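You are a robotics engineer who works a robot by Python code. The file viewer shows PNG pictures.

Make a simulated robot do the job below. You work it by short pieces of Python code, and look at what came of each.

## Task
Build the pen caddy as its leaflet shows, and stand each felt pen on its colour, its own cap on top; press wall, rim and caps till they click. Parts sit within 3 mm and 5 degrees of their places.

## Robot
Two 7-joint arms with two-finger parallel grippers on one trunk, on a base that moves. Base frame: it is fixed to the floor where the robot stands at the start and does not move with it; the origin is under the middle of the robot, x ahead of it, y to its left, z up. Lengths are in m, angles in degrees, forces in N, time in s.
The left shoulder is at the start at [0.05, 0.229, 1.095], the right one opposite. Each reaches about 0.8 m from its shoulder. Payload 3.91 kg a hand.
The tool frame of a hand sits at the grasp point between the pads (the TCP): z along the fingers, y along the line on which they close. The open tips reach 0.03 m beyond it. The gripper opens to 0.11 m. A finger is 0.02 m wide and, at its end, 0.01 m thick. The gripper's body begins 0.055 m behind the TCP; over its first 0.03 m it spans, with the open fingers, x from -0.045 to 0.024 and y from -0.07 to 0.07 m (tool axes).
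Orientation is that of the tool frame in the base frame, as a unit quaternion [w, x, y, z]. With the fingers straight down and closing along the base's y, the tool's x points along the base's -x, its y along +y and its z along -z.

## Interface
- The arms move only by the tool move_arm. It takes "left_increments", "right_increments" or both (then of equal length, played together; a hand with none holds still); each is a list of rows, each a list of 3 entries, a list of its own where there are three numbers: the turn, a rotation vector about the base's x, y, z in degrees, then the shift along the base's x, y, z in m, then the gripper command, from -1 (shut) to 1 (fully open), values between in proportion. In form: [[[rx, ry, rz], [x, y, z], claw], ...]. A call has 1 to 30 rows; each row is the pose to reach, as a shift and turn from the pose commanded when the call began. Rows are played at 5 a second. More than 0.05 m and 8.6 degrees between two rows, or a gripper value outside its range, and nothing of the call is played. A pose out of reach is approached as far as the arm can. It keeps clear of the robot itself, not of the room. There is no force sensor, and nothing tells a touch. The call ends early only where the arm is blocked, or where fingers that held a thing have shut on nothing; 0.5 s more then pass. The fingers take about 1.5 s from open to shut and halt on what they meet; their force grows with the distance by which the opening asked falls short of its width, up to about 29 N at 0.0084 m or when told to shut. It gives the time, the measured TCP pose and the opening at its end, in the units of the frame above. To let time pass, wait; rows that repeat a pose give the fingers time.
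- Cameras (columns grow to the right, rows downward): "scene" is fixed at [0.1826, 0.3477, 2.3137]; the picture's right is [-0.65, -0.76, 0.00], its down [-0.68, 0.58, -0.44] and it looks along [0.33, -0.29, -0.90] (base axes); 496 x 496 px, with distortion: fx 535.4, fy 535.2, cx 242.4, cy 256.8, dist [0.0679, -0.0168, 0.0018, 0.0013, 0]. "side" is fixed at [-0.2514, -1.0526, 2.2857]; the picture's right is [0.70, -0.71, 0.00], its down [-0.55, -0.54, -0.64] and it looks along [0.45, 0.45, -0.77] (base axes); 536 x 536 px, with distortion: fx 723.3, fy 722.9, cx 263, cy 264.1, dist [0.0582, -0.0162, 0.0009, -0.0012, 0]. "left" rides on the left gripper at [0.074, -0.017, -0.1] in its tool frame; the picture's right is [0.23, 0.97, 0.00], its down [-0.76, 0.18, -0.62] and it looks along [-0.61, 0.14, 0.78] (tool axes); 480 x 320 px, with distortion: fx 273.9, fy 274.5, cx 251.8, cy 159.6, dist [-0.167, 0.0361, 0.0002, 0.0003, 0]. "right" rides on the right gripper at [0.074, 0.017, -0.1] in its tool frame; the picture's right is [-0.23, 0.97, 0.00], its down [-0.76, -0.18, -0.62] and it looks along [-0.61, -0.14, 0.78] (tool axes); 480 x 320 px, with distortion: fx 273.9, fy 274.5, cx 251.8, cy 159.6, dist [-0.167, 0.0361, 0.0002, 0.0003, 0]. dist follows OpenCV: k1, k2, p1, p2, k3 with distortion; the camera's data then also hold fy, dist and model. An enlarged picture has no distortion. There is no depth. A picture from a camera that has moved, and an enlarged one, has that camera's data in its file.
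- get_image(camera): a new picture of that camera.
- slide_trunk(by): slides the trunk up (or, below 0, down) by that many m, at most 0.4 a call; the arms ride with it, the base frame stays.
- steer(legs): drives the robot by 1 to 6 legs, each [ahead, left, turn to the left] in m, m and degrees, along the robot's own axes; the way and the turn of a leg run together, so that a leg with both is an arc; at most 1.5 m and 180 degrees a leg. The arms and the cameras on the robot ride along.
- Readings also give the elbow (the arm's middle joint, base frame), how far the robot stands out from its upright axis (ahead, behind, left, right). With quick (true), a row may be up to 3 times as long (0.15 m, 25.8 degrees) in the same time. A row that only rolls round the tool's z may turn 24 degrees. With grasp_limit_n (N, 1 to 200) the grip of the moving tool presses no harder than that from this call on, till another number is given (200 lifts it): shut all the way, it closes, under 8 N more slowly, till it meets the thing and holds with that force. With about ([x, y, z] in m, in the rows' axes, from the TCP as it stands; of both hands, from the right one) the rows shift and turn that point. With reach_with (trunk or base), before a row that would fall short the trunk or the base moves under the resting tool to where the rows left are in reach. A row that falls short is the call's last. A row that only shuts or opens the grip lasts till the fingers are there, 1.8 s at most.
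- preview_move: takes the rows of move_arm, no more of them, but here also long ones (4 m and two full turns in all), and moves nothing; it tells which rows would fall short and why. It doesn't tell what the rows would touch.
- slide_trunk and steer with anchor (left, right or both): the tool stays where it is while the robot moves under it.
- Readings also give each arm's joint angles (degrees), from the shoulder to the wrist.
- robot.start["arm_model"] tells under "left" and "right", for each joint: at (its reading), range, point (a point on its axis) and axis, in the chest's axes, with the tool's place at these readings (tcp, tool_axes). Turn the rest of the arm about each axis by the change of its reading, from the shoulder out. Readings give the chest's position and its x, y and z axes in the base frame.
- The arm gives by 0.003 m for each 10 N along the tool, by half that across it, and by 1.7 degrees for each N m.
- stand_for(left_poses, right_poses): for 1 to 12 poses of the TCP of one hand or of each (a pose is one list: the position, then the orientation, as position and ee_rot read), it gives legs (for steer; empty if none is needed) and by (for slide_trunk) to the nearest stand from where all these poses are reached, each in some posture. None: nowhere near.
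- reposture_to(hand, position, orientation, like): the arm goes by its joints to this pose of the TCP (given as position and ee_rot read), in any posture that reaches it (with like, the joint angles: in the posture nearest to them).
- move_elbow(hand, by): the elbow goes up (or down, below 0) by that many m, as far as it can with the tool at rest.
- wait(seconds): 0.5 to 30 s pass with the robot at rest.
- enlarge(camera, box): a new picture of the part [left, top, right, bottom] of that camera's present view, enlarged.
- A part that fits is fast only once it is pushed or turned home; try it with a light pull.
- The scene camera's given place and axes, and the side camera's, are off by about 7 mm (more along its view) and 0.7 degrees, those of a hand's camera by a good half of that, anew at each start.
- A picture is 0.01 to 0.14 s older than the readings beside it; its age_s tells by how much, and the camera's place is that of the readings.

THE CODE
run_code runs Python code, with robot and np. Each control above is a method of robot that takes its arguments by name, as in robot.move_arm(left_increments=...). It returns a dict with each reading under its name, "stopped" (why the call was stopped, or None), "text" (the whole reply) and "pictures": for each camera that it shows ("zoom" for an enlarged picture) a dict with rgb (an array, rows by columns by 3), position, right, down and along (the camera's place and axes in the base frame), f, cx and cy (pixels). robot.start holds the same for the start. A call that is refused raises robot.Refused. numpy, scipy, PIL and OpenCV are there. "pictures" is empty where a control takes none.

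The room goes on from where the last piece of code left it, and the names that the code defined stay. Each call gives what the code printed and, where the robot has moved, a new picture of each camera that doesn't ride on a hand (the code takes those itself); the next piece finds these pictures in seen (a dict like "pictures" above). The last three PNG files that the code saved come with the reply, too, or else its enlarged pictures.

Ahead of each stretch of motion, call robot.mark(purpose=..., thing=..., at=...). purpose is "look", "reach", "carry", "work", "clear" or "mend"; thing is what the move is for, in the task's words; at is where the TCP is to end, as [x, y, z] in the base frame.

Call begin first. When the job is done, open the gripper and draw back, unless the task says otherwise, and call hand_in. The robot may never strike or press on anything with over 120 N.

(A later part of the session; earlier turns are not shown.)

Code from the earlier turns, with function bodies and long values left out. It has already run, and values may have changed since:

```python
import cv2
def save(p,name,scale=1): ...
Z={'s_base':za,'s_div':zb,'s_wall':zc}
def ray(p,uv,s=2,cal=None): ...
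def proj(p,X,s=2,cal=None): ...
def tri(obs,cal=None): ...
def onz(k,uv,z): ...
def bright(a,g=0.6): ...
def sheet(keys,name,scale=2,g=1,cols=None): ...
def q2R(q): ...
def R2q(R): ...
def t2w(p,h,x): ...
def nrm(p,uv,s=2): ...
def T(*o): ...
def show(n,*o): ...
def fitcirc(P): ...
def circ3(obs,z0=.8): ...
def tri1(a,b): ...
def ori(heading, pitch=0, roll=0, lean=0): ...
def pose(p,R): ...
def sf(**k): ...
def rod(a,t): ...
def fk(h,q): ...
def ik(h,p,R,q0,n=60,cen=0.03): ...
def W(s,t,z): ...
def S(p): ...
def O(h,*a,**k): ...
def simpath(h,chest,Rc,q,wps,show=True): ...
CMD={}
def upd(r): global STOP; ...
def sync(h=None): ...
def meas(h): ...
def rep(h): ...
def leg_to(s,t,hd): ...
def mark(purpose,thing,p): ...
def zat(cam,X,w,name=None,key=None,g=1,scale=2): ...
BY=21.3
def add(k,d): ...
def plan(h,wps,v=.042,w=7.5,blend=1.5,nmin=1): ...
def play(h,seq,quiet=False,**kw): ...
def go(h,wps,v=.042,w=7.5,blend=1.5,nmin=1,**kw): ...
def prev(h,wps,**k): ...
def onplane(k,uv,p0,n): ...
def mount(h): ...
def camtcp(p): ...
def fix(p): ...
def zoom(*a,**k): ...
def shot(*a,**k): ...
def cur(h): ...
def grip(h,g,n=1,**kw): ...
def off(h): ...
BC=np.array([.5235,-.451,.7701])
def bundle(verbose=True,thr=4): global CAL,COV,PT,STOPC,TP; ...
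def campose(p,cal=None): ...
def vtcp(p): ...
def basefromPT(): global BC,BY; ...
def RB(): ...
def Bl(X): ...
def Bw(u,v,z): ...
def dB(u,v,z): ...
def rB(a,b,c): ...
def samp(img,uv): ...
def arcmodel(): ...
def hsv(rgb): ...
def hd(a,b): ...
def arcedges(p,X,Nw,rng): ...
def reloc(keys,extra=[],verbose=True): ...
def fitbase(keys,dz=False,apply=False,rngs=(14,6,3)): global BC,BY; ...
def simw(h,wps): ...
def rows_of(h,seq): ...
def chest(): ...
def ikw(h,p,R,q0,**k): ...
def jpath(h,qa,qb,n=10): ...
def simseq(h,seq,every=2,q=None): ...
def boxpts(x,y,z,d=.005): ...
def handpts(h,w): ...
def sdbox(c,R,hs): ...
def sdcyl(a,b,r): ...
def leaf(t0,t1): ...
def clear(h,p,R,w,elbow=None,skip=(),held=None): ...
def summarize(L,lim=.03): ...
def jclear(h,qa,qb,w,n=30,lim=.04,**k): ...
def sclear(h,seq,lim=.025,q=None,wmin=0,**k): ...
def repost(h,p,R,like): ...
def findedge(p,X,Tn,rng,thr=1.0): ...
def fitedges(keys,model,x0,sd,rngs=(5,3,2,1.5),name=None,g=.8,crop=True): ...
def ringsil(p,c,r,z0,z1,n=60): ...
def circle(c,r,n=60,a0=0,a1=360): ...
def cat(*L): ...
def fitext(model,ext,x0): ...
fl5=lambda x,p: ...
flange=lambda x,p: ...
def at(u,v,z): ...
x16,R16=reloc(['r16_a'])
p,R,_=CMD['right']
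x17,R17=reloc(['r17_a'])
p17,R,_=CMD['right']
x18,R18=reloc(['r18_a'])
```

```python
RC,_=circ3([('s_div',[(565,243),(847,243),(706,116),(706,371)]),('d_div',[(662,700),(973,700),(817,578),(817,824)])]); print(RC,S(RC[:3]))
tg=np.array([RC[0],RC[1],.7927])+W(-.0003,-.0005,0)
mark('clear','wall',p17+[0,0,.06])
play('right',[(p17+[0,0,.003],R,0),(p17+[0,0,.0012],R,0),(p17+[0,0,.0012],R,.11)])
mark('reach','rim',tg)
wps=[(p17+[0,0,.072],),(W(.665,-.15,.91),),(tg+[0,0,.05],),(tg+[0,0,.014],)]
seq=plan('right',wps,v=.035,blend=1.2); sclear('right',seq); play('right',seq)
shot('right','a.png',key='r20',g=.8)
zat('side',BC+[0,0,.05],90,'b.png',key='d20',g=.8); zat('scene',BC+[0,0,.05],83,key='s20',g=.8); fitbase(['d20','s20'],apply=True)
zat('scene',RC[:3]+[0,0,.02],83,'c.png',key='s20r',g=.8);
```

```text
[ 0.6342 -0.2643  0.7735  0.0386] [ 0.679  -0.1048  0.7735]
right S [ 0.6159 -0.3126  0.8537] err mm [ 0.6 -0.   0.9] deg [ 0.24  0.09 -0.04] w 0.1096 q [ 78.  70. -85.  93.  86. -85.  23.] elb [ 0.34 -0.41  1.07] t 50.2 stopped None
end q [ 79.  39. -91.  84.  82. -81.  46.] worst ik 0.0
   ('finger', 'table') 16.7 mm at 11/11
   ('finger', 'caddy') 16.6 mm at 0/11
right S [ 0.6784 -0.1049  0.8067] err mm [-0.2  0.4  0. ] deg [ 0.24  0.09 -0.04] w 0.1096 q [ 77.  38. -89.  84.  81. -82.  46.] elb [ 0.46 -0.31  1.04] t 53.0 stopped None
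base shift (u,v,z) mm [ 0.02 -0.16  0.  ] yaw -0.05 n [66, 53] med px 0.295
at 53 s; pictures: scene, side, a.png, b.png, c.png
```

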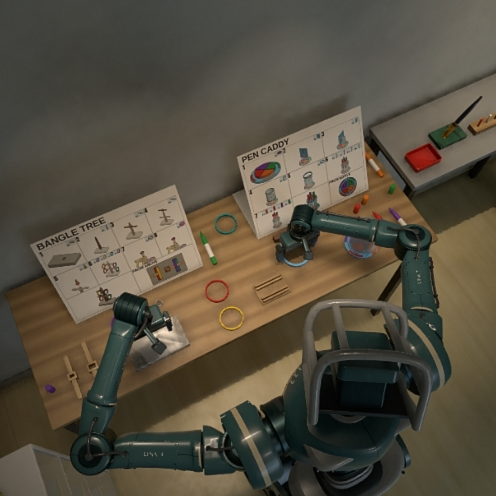

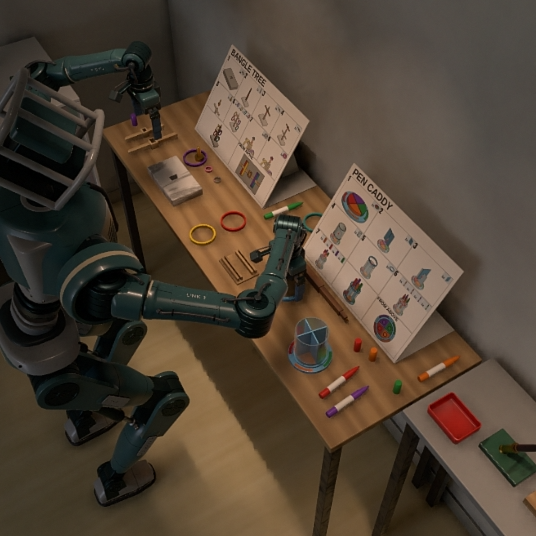

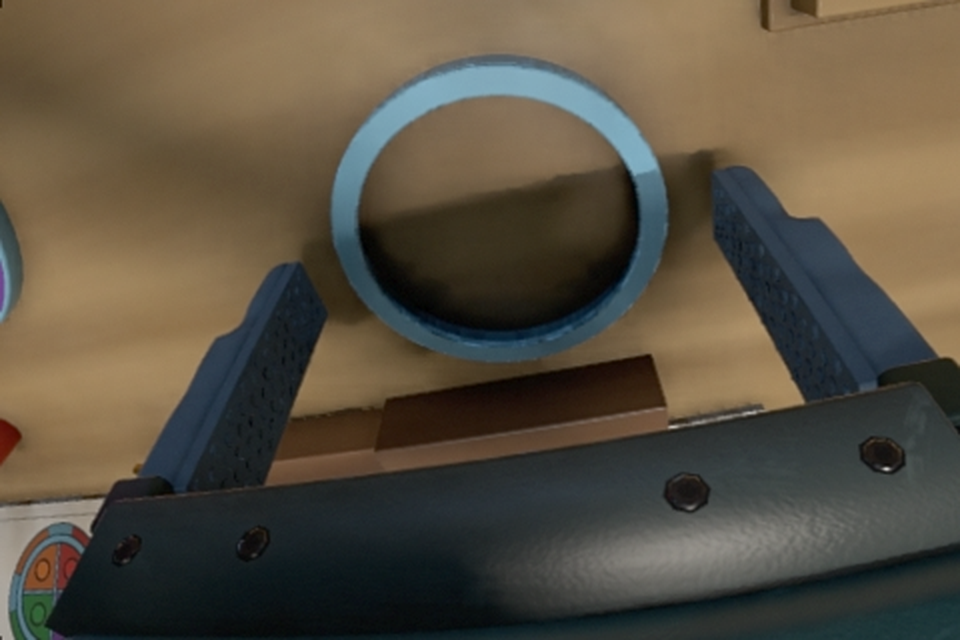

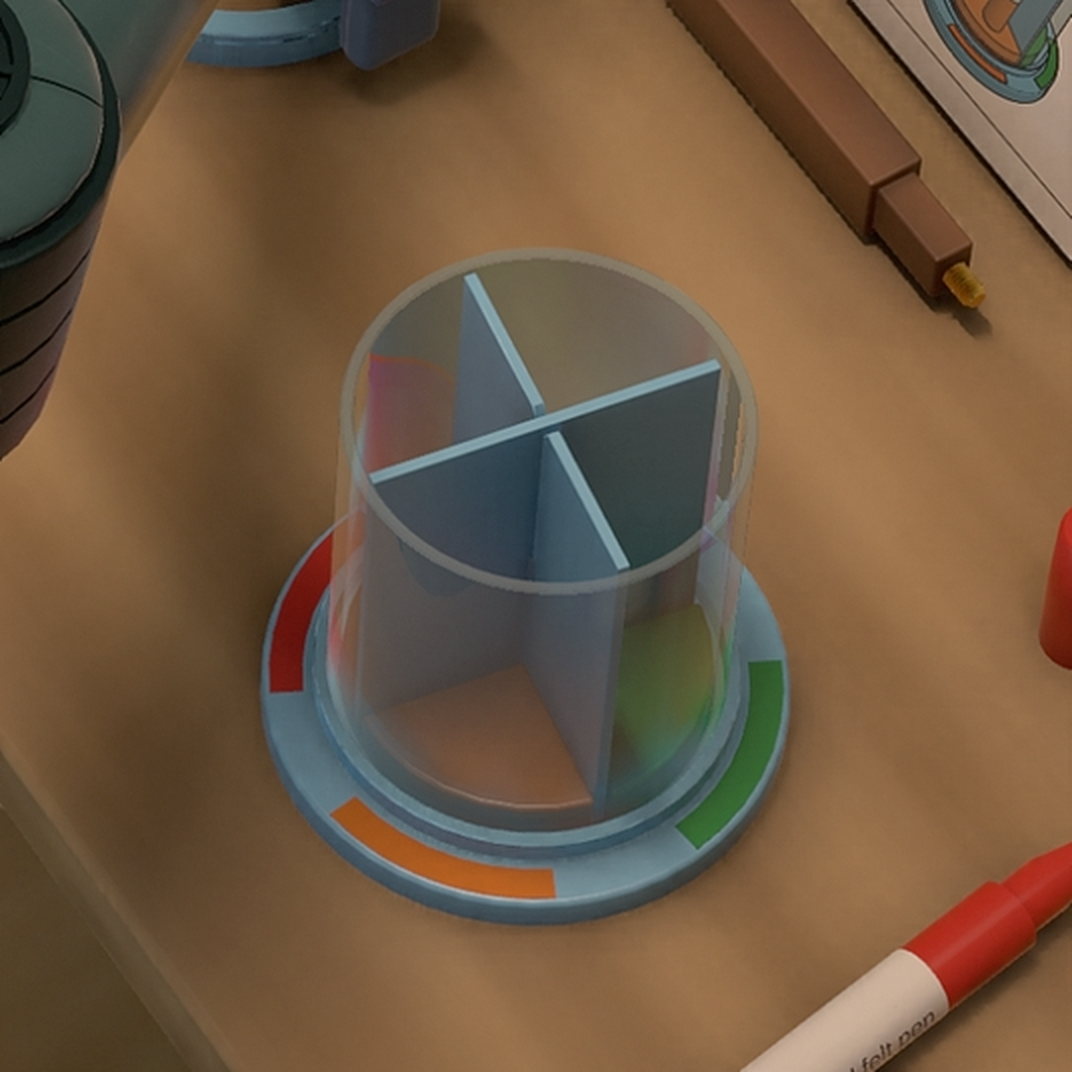

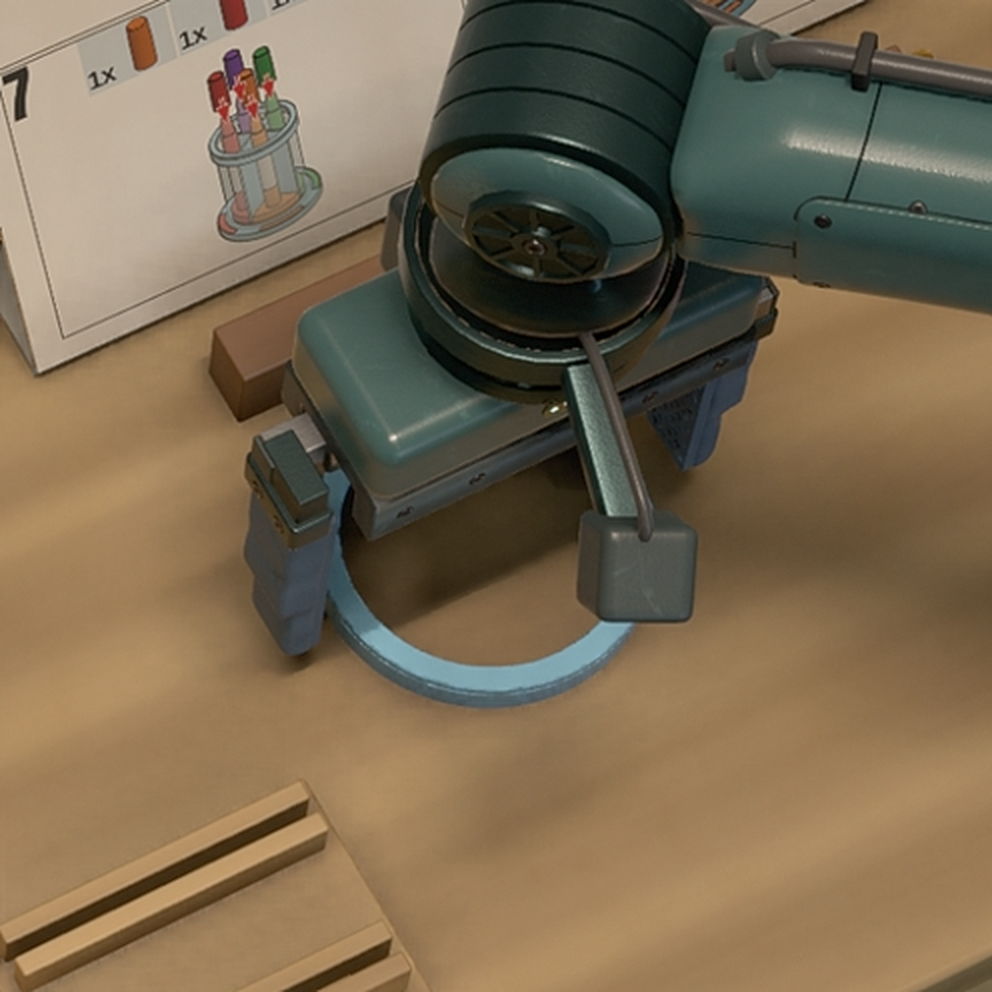

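```python
zoom('right',[130,24,370,184],key='r20_a')
def intool(k,X): x,R=vtcp(Z[k]); return (R.T@(X-x)*1000).round(2)
def rimtop(c,Rr=np.eye(3)):
    A=cat(circle(np.zeros(3),.0386,72)); return c+A[0]@Rr.T,A[1]@Rr.T
x=fitedges(['r20_a'],lambda x,p: rimtop(RC[:3]+x/1000),[0,0,0],[3,3,3],rngs=(4,2,1.2,.8),name='a.png')
print(intool('r20_a',RC[:3]+x/1000))
fitext(lambda x,p: circle(Bw(0,x[0],x[1]),x[2]/1000,180),{'d20':dict(l=340,r=757,t=248,b=595)},[0,95,41.7])
seq=plan('right',[(tg,None,.104)],nmin=3); seq.append((tg,seq[-1][1],0)); play('right',seq)
zoom('right',[115,24,385,204],'b.png',key='r21_a',g=.8);
```

```text
fit [-0.26 -1.32 -1.47] n [67] inl 66
[ 0.35 -1.17 33.7 ]
ext [ 0.48 93.13 41.6 ] [-0.5  0.5  0.6 -0.6]
right S [ 0.6795 -0.1061  0.7929] err mm [ 0.5 -1.   0.2] deg [ 0.13  0.1  -0.16] w 0.0911 q [ 76.  38. -89.  83.  80. -81.  46.] elb [ 0.46 -0.31  1.03] t 54.9 stopped None
at 55 s; pictures: scene, side, a.png, b.png
```

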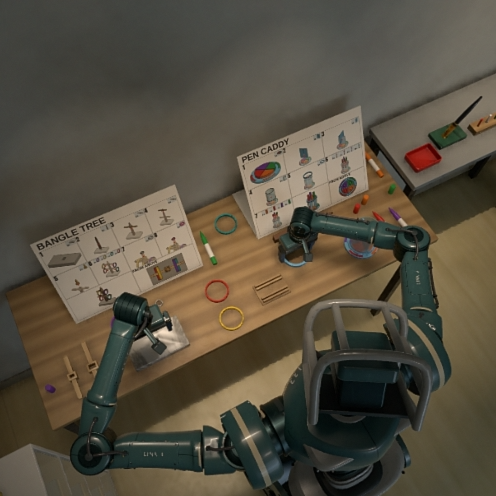

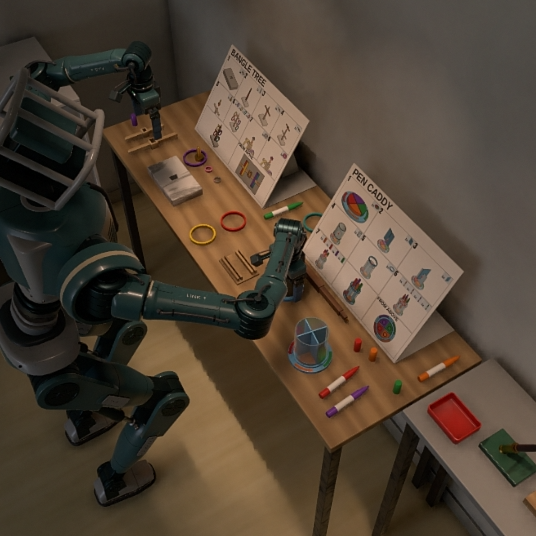

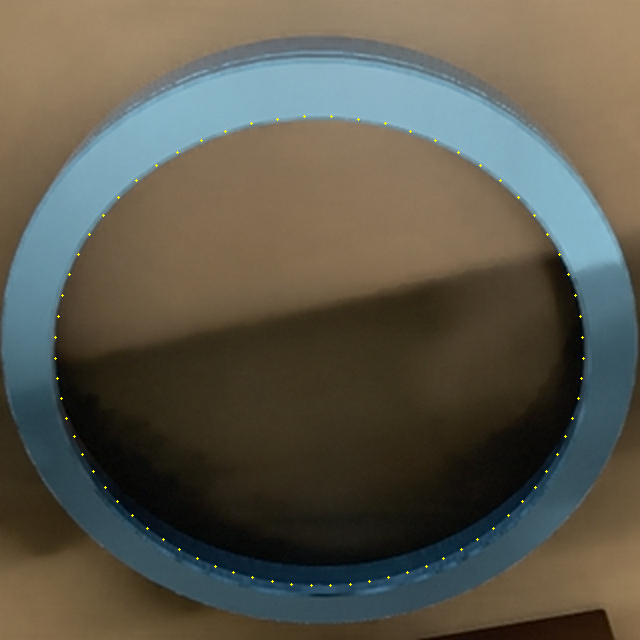

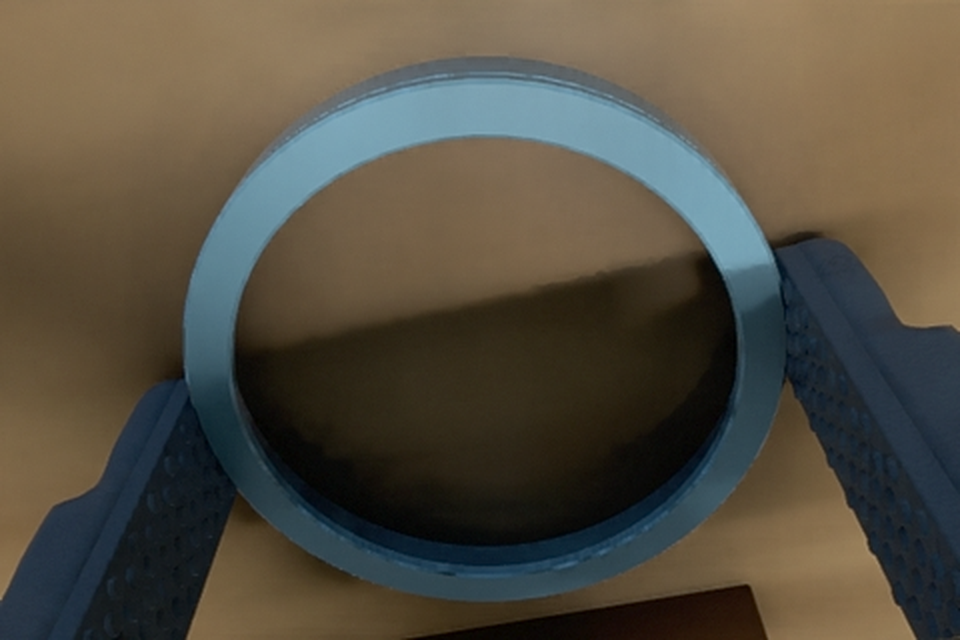

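```python
mark('carry','rim',BC+[0,0,.117])
p,R,_=CMD['right']
wps=[(p+[0,0,.06],),(W(.66,-.17,.915),),(Bw(-.5,-1.1,158),),(Bw(-.5,-1.1,135.5),)]
go('right',wps,v=.035,blend=1.2)
zoom('right',[115,4,385,184],'a.png',key='r22_a',g=.8)
zat('side',BC+[0,0,.07],90,'b.png',key='d22',g=.8); zat('scene',BC+[0,0,.07],83,'c.png',key='s22',g=.8);
```

```text
right S [ 0.6145 -0.3126  0.9055] err mm [-1.   0.3 -0.3] deg [ 0.13  0.1  -0.16] w 0.0911 q [ 85.  71. -83.  94.  89. -92.  24.] elb [ 0.33 -0.42  1.08] t 57.4 stopped None
at 57 s; pictures: scene, side, a.png, b.png, c.png
```

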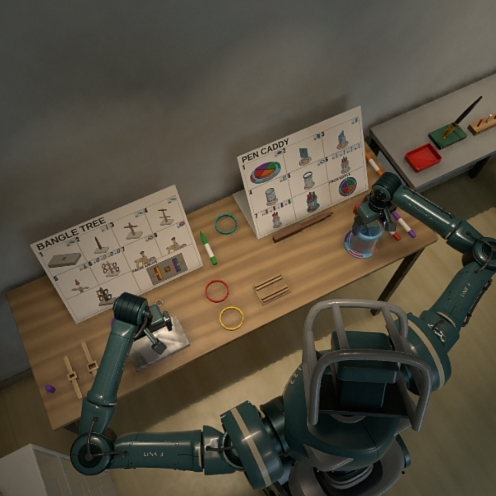

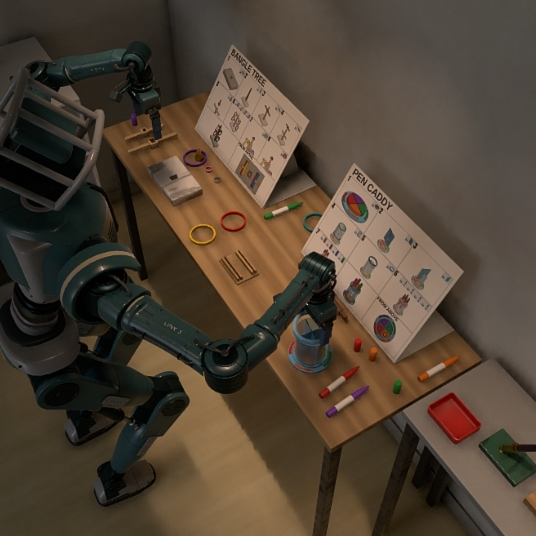

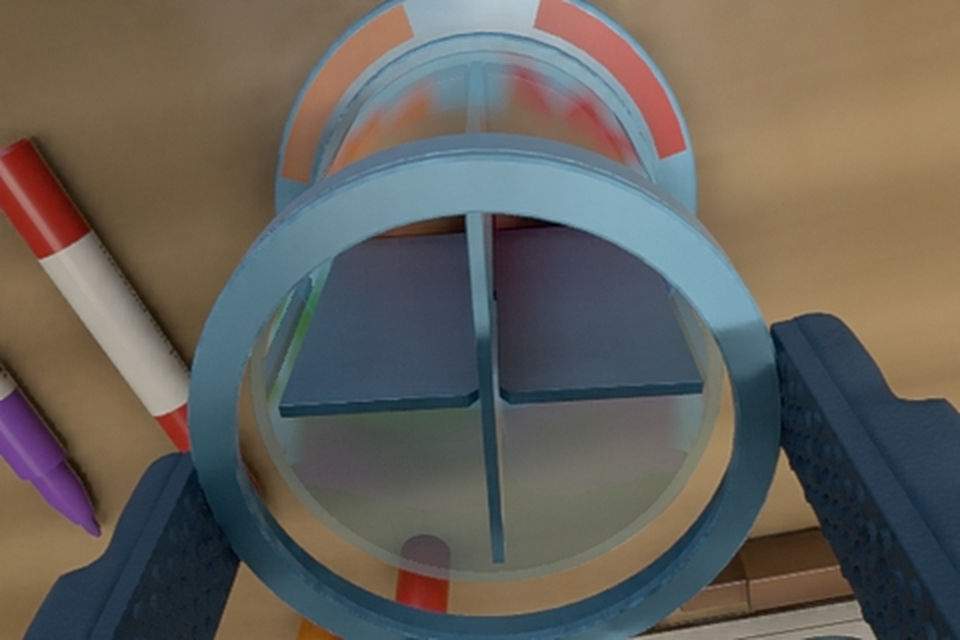

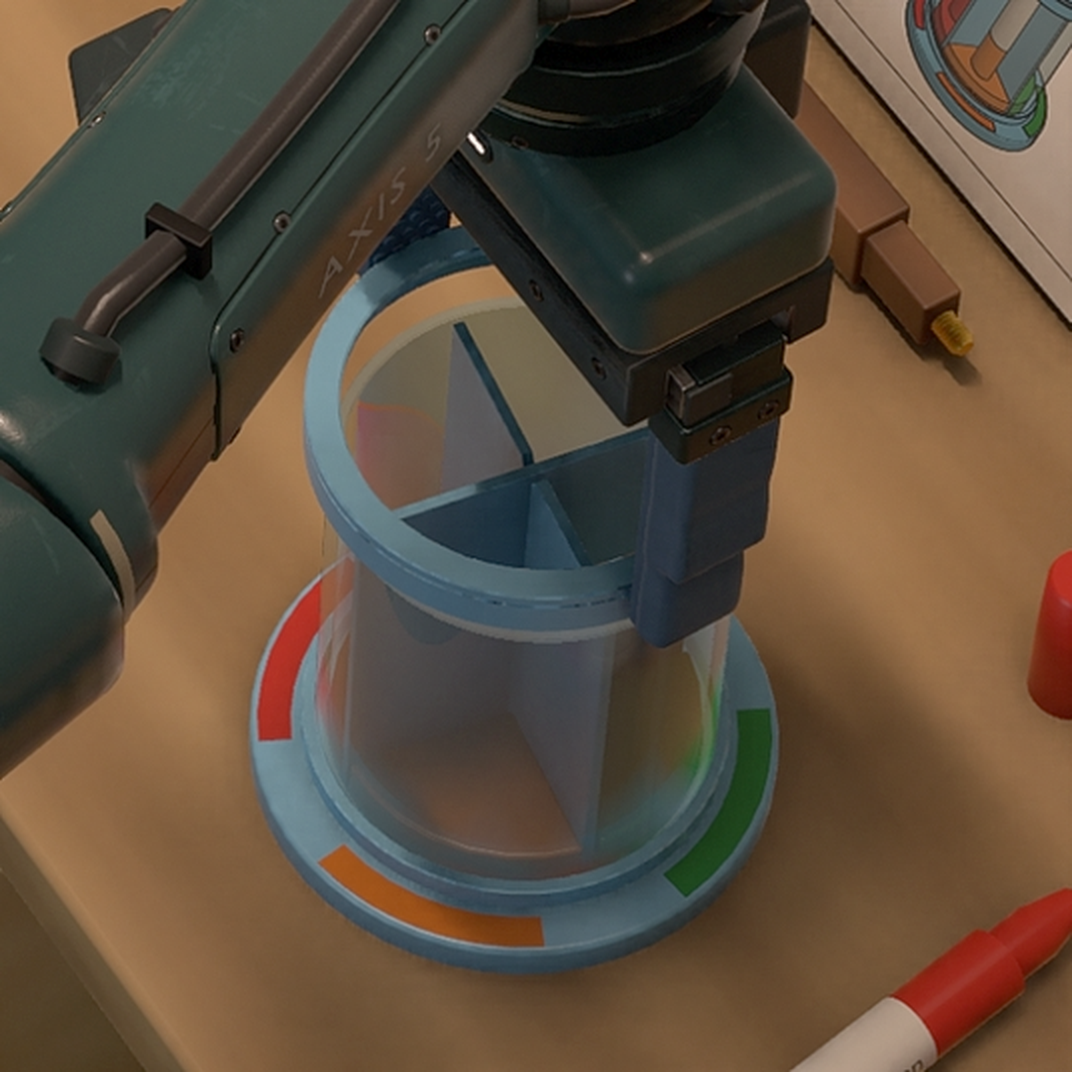

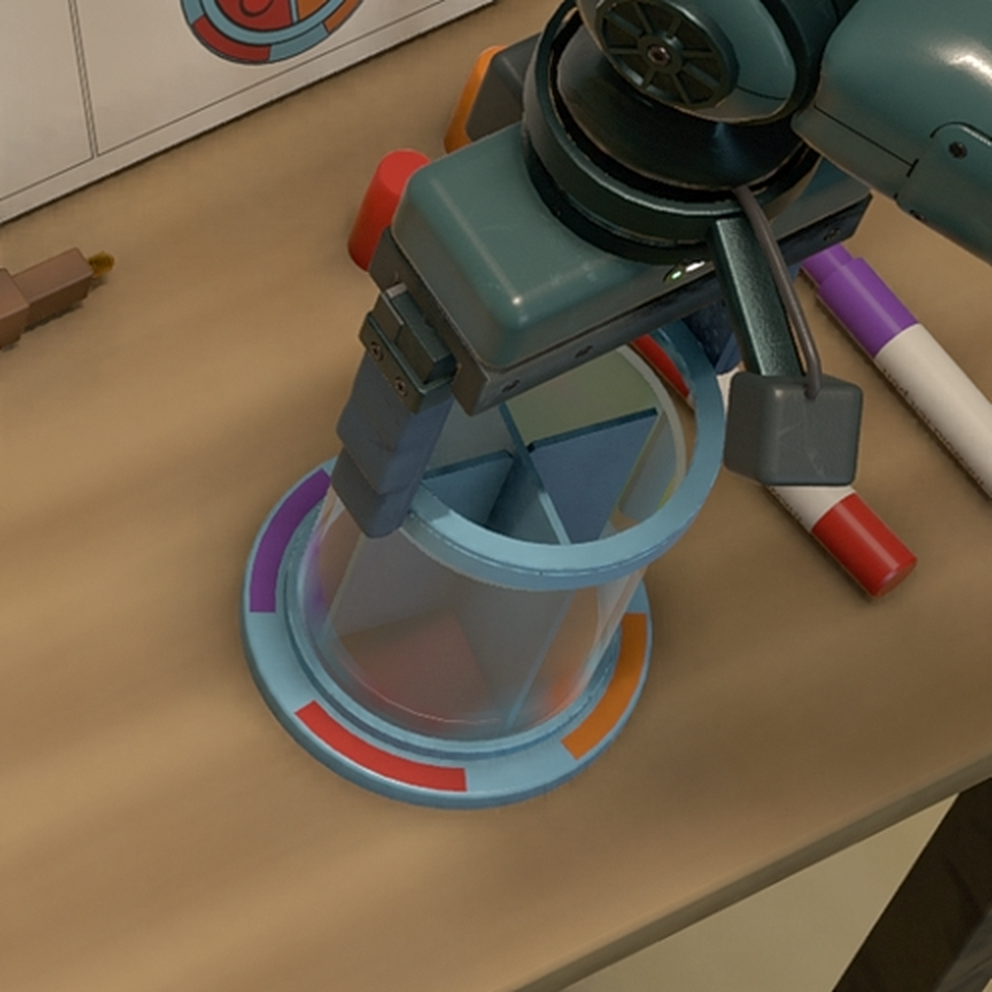

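```python
xt,Rt=reloc(['r22_a']); print('tcp',Bl(xt))
xr=fitedges(['r22_a'],lambda x,p: rimtop(Bw(*x)),[0,0,116],[3,3,3],rngs=(4,2,1.2,.8)); print(intool('r22_a',Bw(*xr)))
xw0=fitext(lambda x,p: circle(Bw(*x),.0417,180),{'r22_a':dict(l=250,r=724,b=583)},[0,0,94])
xw=fitedges(['r22_a'],lambda x,p: circle(Bw(*x),.0417,50,BY-45-100,BY-45+100),xw0,[3,3,3],rngs=(1.2,.8),name='a.png')
xr2=fitedges(['s22','d22'],lambda x,p: cat(rimtop(Bw(*x)),ringsil(p,Bw(*x),.046,-.0115,0,72)),xr,[3,3,3],rngs=(2.5,2,1.5),name='b.png')
fitbase(['s22','d22'])
xw2=fitedges(['s22','d22','d20'],lambda x,p: circle(Bw(*x),.0417,90),[0,0,94],[1,1,2],rngs=(2,1.5))
```

```text
reloc n 48 med px 0.013999999999999999 [ 0.26 -0.43 -0.19] [ 0.06 -0.01  0.12]
tcp [ -0.25   0.24 135.78]
fit [ -0.6    0.19 114.89] n [67] inl 65
[ 0.27 -0.05 20.89]
ext [ 0.64  0.29 94.48] [-0.  0.  0.]
fit [ 0.65  0.1  94.25] n [50] inl 49
fit [ -1.25  -0.12 116.08] n [75, 57] inl 74
base shift (u,v,z) mm [ 0.05 -0.13  0.  ] yaw -0.03 n [70, 69] med px 0.255
fit [-0.25 -0.24 94.49] n [41, 44, 82] inl 143
at 57 s; pictures: a.png, b.png
```

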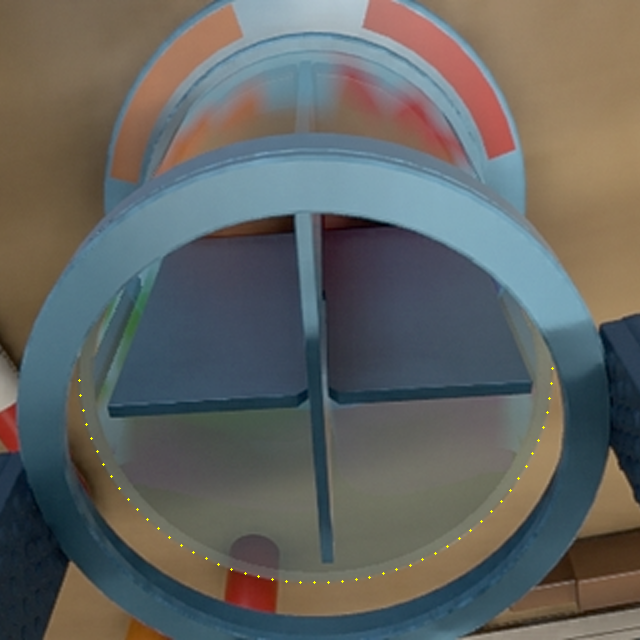

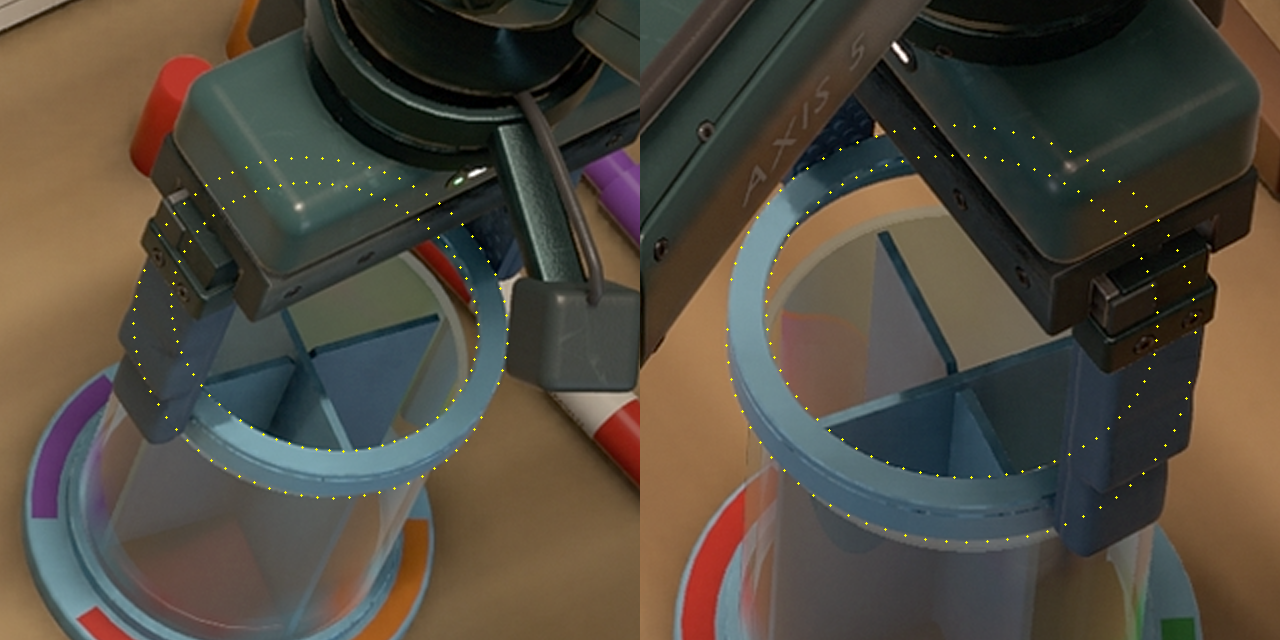

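```python
p,R,_=CMD['right']
play('right',[(p+dB(1.1,-.1,-d),R,0) for d in(4,8,11,14,17,19)])
zoom('right',[115,4,385,184],'a.png',key='r23_a',g=.8)
zat('side',BC+[0,0,.07],90,key='d23',g=.8); zat('scene',BC+[0,0,.07],83,key='s23',g=.8)
rimm=lambda x,p: cat(rimtop(Bw(*x)),ringsil(p,Bw(*x),.046,-.0115,0,72))
xt,Rt=reloc(['r23_a']); print('tcp',Bl(xt)); fitbase(['s23','d23'])
xr2=fitedges(['s23','d23'],rimm,[0,0,Bl(xt)[2]-19.7],[3,3,3],rngs=(2.5,2,1.5),name='b.png')
```

```text
right S [ 0.6157 -0.3129  0.8873] err mm [-0.8  0.3  0.5] deg [ 0.24  0.09 -0.16] w 0.0911 q [ 83.  70. -84.  94.  88. -90.  24.] elb [ 0.33 -0.41  1.08] t 58.9 stopped None
reloc n 48 med px 0.034999999999999996 [0.38 0.14 0.2 ] [-0.02 -0.01  0.18]
tcp [  0.97   0.4  117.78]
base shift (u,v,z) mm [ 0.04 -0.06  0.  ] yaw 0.07 n [65, 63] med px 0.26
fit [ 0.44  0.54 98.1 ] n [70, 49] inl 78
at 59 s; pictures: scene, side, a.png, b.png
```

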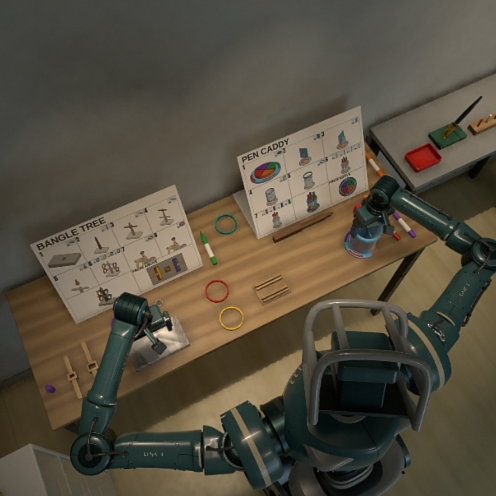

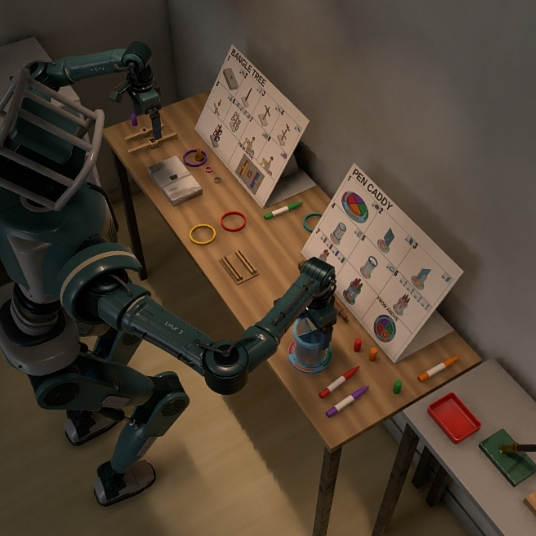

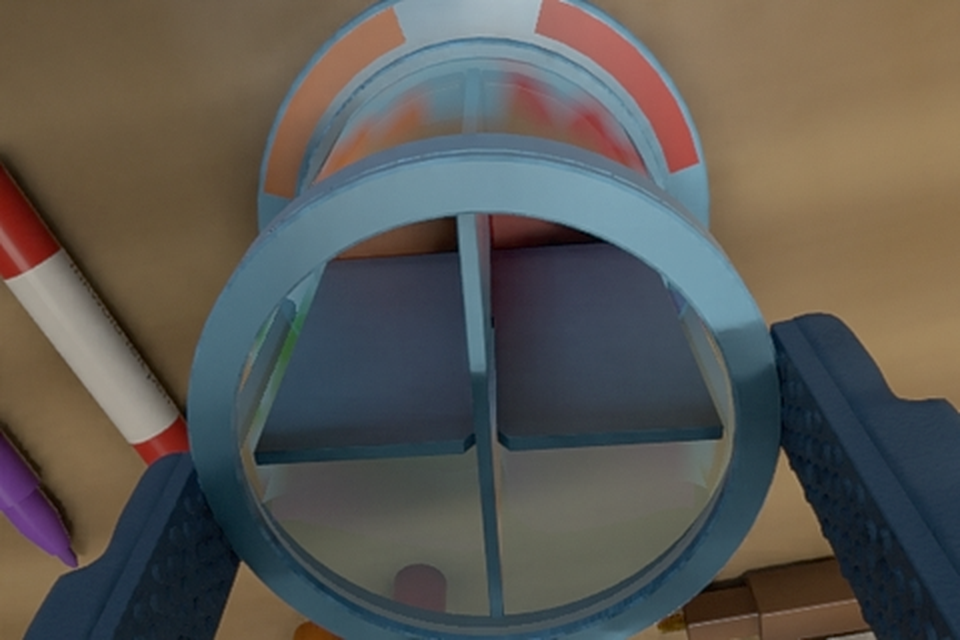

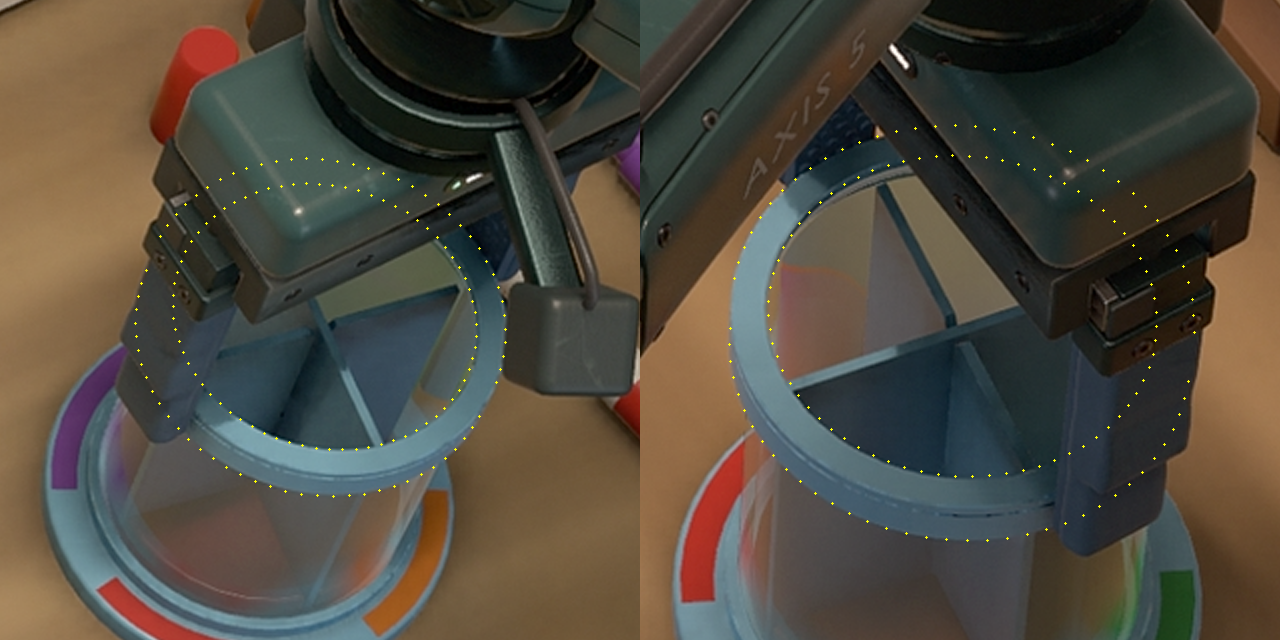

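```python
p23,R,_=CMD['right']
mark('work','rim',p23)
def lookrim(n,z0):
    zoom('right',[115,4,385,184],key=f'r{n}_a'); zat('side',BC+[0,0,.07],90,key=f'd{n}'); zat('scene',BC+[0,0,.07],83,key=f's{n}')
    fitbase([f's{n}',f'd{n}'],dz=True); return fitedges([f's{n}',f'd{n}'],rimm,[0,0,z0],[3,3,3],rngs=(2.5,2,1.5),name='b.png')
play('right',[(p23+[0,0,-d],R,0) for d in(.002,.005,.008,.0095)])
x=lookrim(24,98); print(Bl(reloc(['r24_a'])[0]))
play('right',[(p23+[0,0,d],R,0) for d in(-.003,.002,.0045)])
x=lookrim(25,100.7); sheet(['r24_a','r25_a'],'a.png',g=.8,scale=1.5)
```

```text
right S [ 0.6152 -0.3127  0.8868] err mm [-1.2  0.6  9.5] deg [ 0.09 -0.24 -0.16] w 0.0911 q [ 82.  70. -84.  94.  88. -89.  23.] elb [ 0.33 -0.41  1.08] t 59.7 stopped None
base shift (u,v,z) mm [ 0.15  0.08 -0.12] yaw 0.08 n [66, 63] med px 0.24
fit [ 0.2   0.24 97.23] n [78, 57] inl 83
reloc n 48 med px 0.21 [0.54 0.09 0.12] [-0.   -0.    0.26]
[  0.38  -0.12 116.91]
right S [ 0.6161 -0.3131  0.8901] err mm [-0.5 -0.  -1.2] deg [ 0.14  0.21 -0.16] w 0.0911 q [ 83.  70. -83.  94.  88. -90.  24.] elb [ 0.33 -0.41  1.08] t 60.6 stopped None
base shift (u,v,z) mm [-0.13 -0.14  3.06] yaw 0.07 n [65, 63] med px 0.24
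fit [  0.23  -0.1  100.25] n [75, 65] inl 73
at 61 s; pictures: scene, side, b.png, a.png
```

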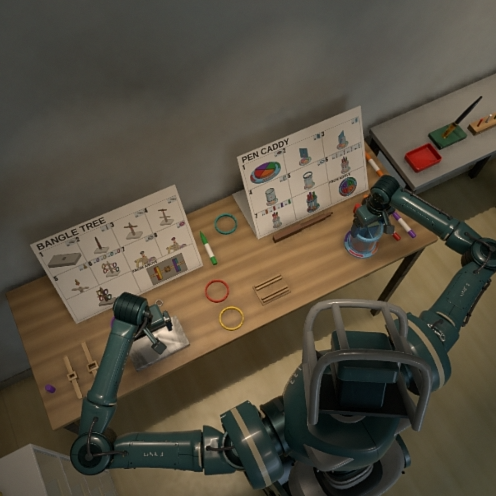

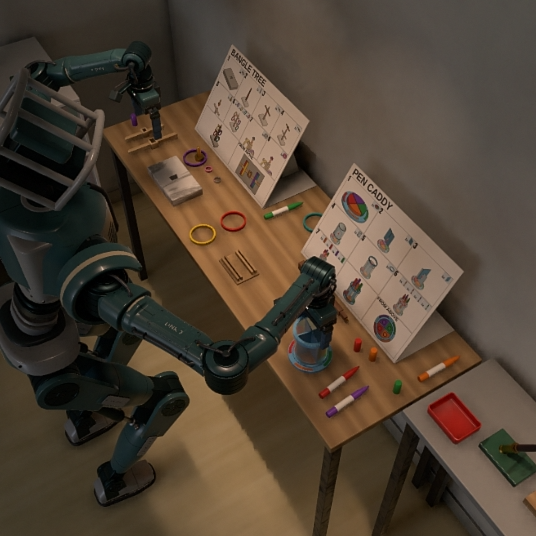

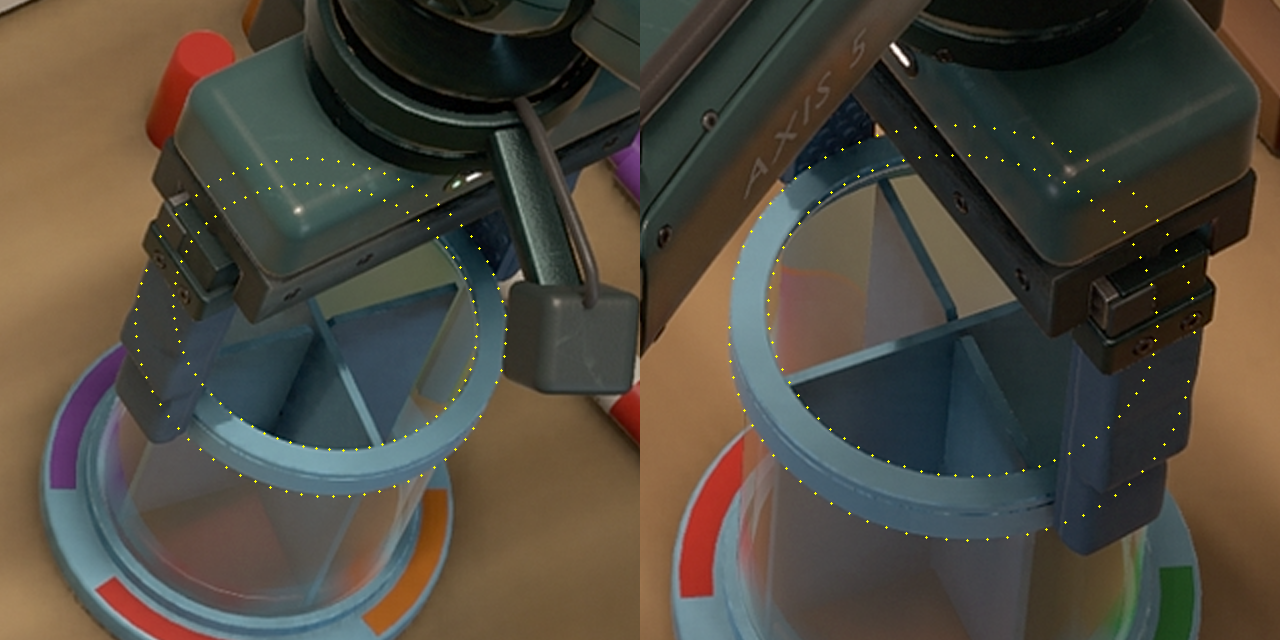

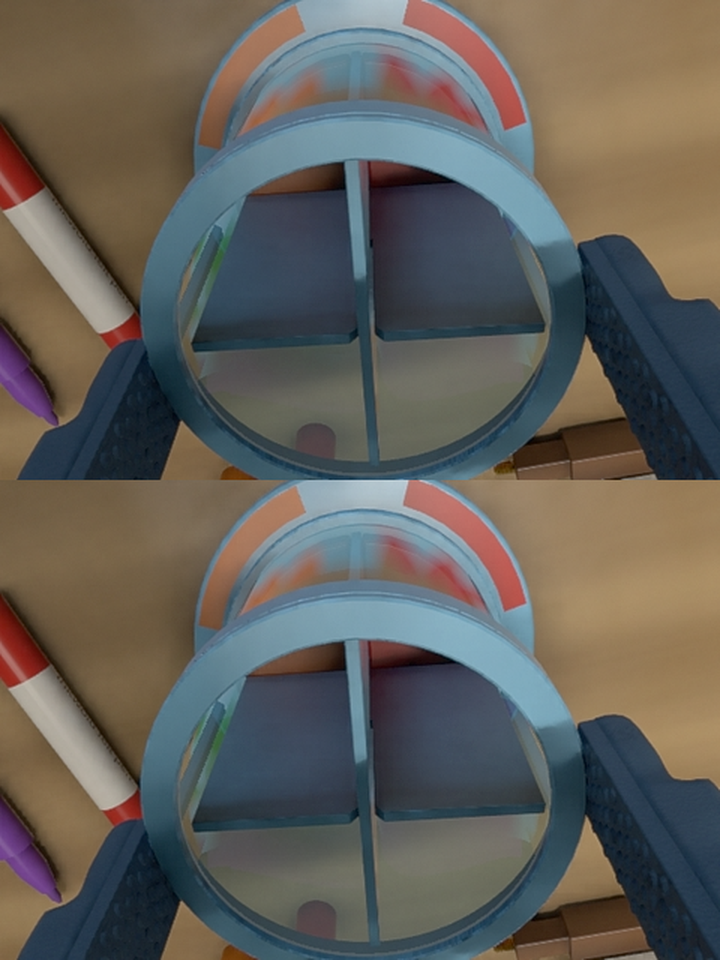

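```python
def unit(v): return np.asarray(v)/np.linalg.norm(v)
def strip(k,a,d,L=.14,hw=.012,sc=8000):
    p=Z[k]; o=campose(p)[0]; n=unit(np.cross(d,a-o)); h=np.arange(-.004,L,1/sc); w=np.arange(-hw,hw,1/sc)
    im=bright(samp(p['rgb'].astype(float),proj(p,a+h[None,:,None]*d+w[:,None,None]*n,1)),.7).copy()
    for mm in range(0,int(L*1000),5):
        x=int((mm/1000+.004)*sc); cv2.line(im,(x,0),(x,12 if mm%10==0 else 6),(255,255,255),1)
        if mm%10==0: cv2.putText(im,str(mm),(x+2,22),0,.4,(255,255,255))
    for r in(-8,8):
        y=int((r/1000+hw)*sc); im[y,::8]=255
    return im
dr=unit(PT['rtip']-PT['rend']); dp=unit(PT['ptip']-PT['pend'])
ims=[strip('d_base',PT['rend'],dr),strip('s_base',PT['rend'],dr),strip('r15_pens',PT['pend'],dp),strip('r1_pens',PT['pend'],dp),strip('r4_c',PT['rcap']-[0,0,.04],np.array([0,0,1.])),strip('d_base',PT['rcap']-[0,0,.04],np.array([0,0,1.]))]
save(np.concatenate(ims,0),'a.png')
print(np.linalg.norm(PT['rtip']-PT['rend']),np.linalg.norm(PT['ptip']-PT['pend']),PT['rcap'],PT['rend'],PT['pend'])
```

```text
0.12910242992304122 0.12891853629796513 [ 0.6166 -0.523   0.8017] [ 0.4513 -0.5491  0.7701] [ 0.426  -0.5928  0.7704]
at 61 s; pictures: a.png
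```

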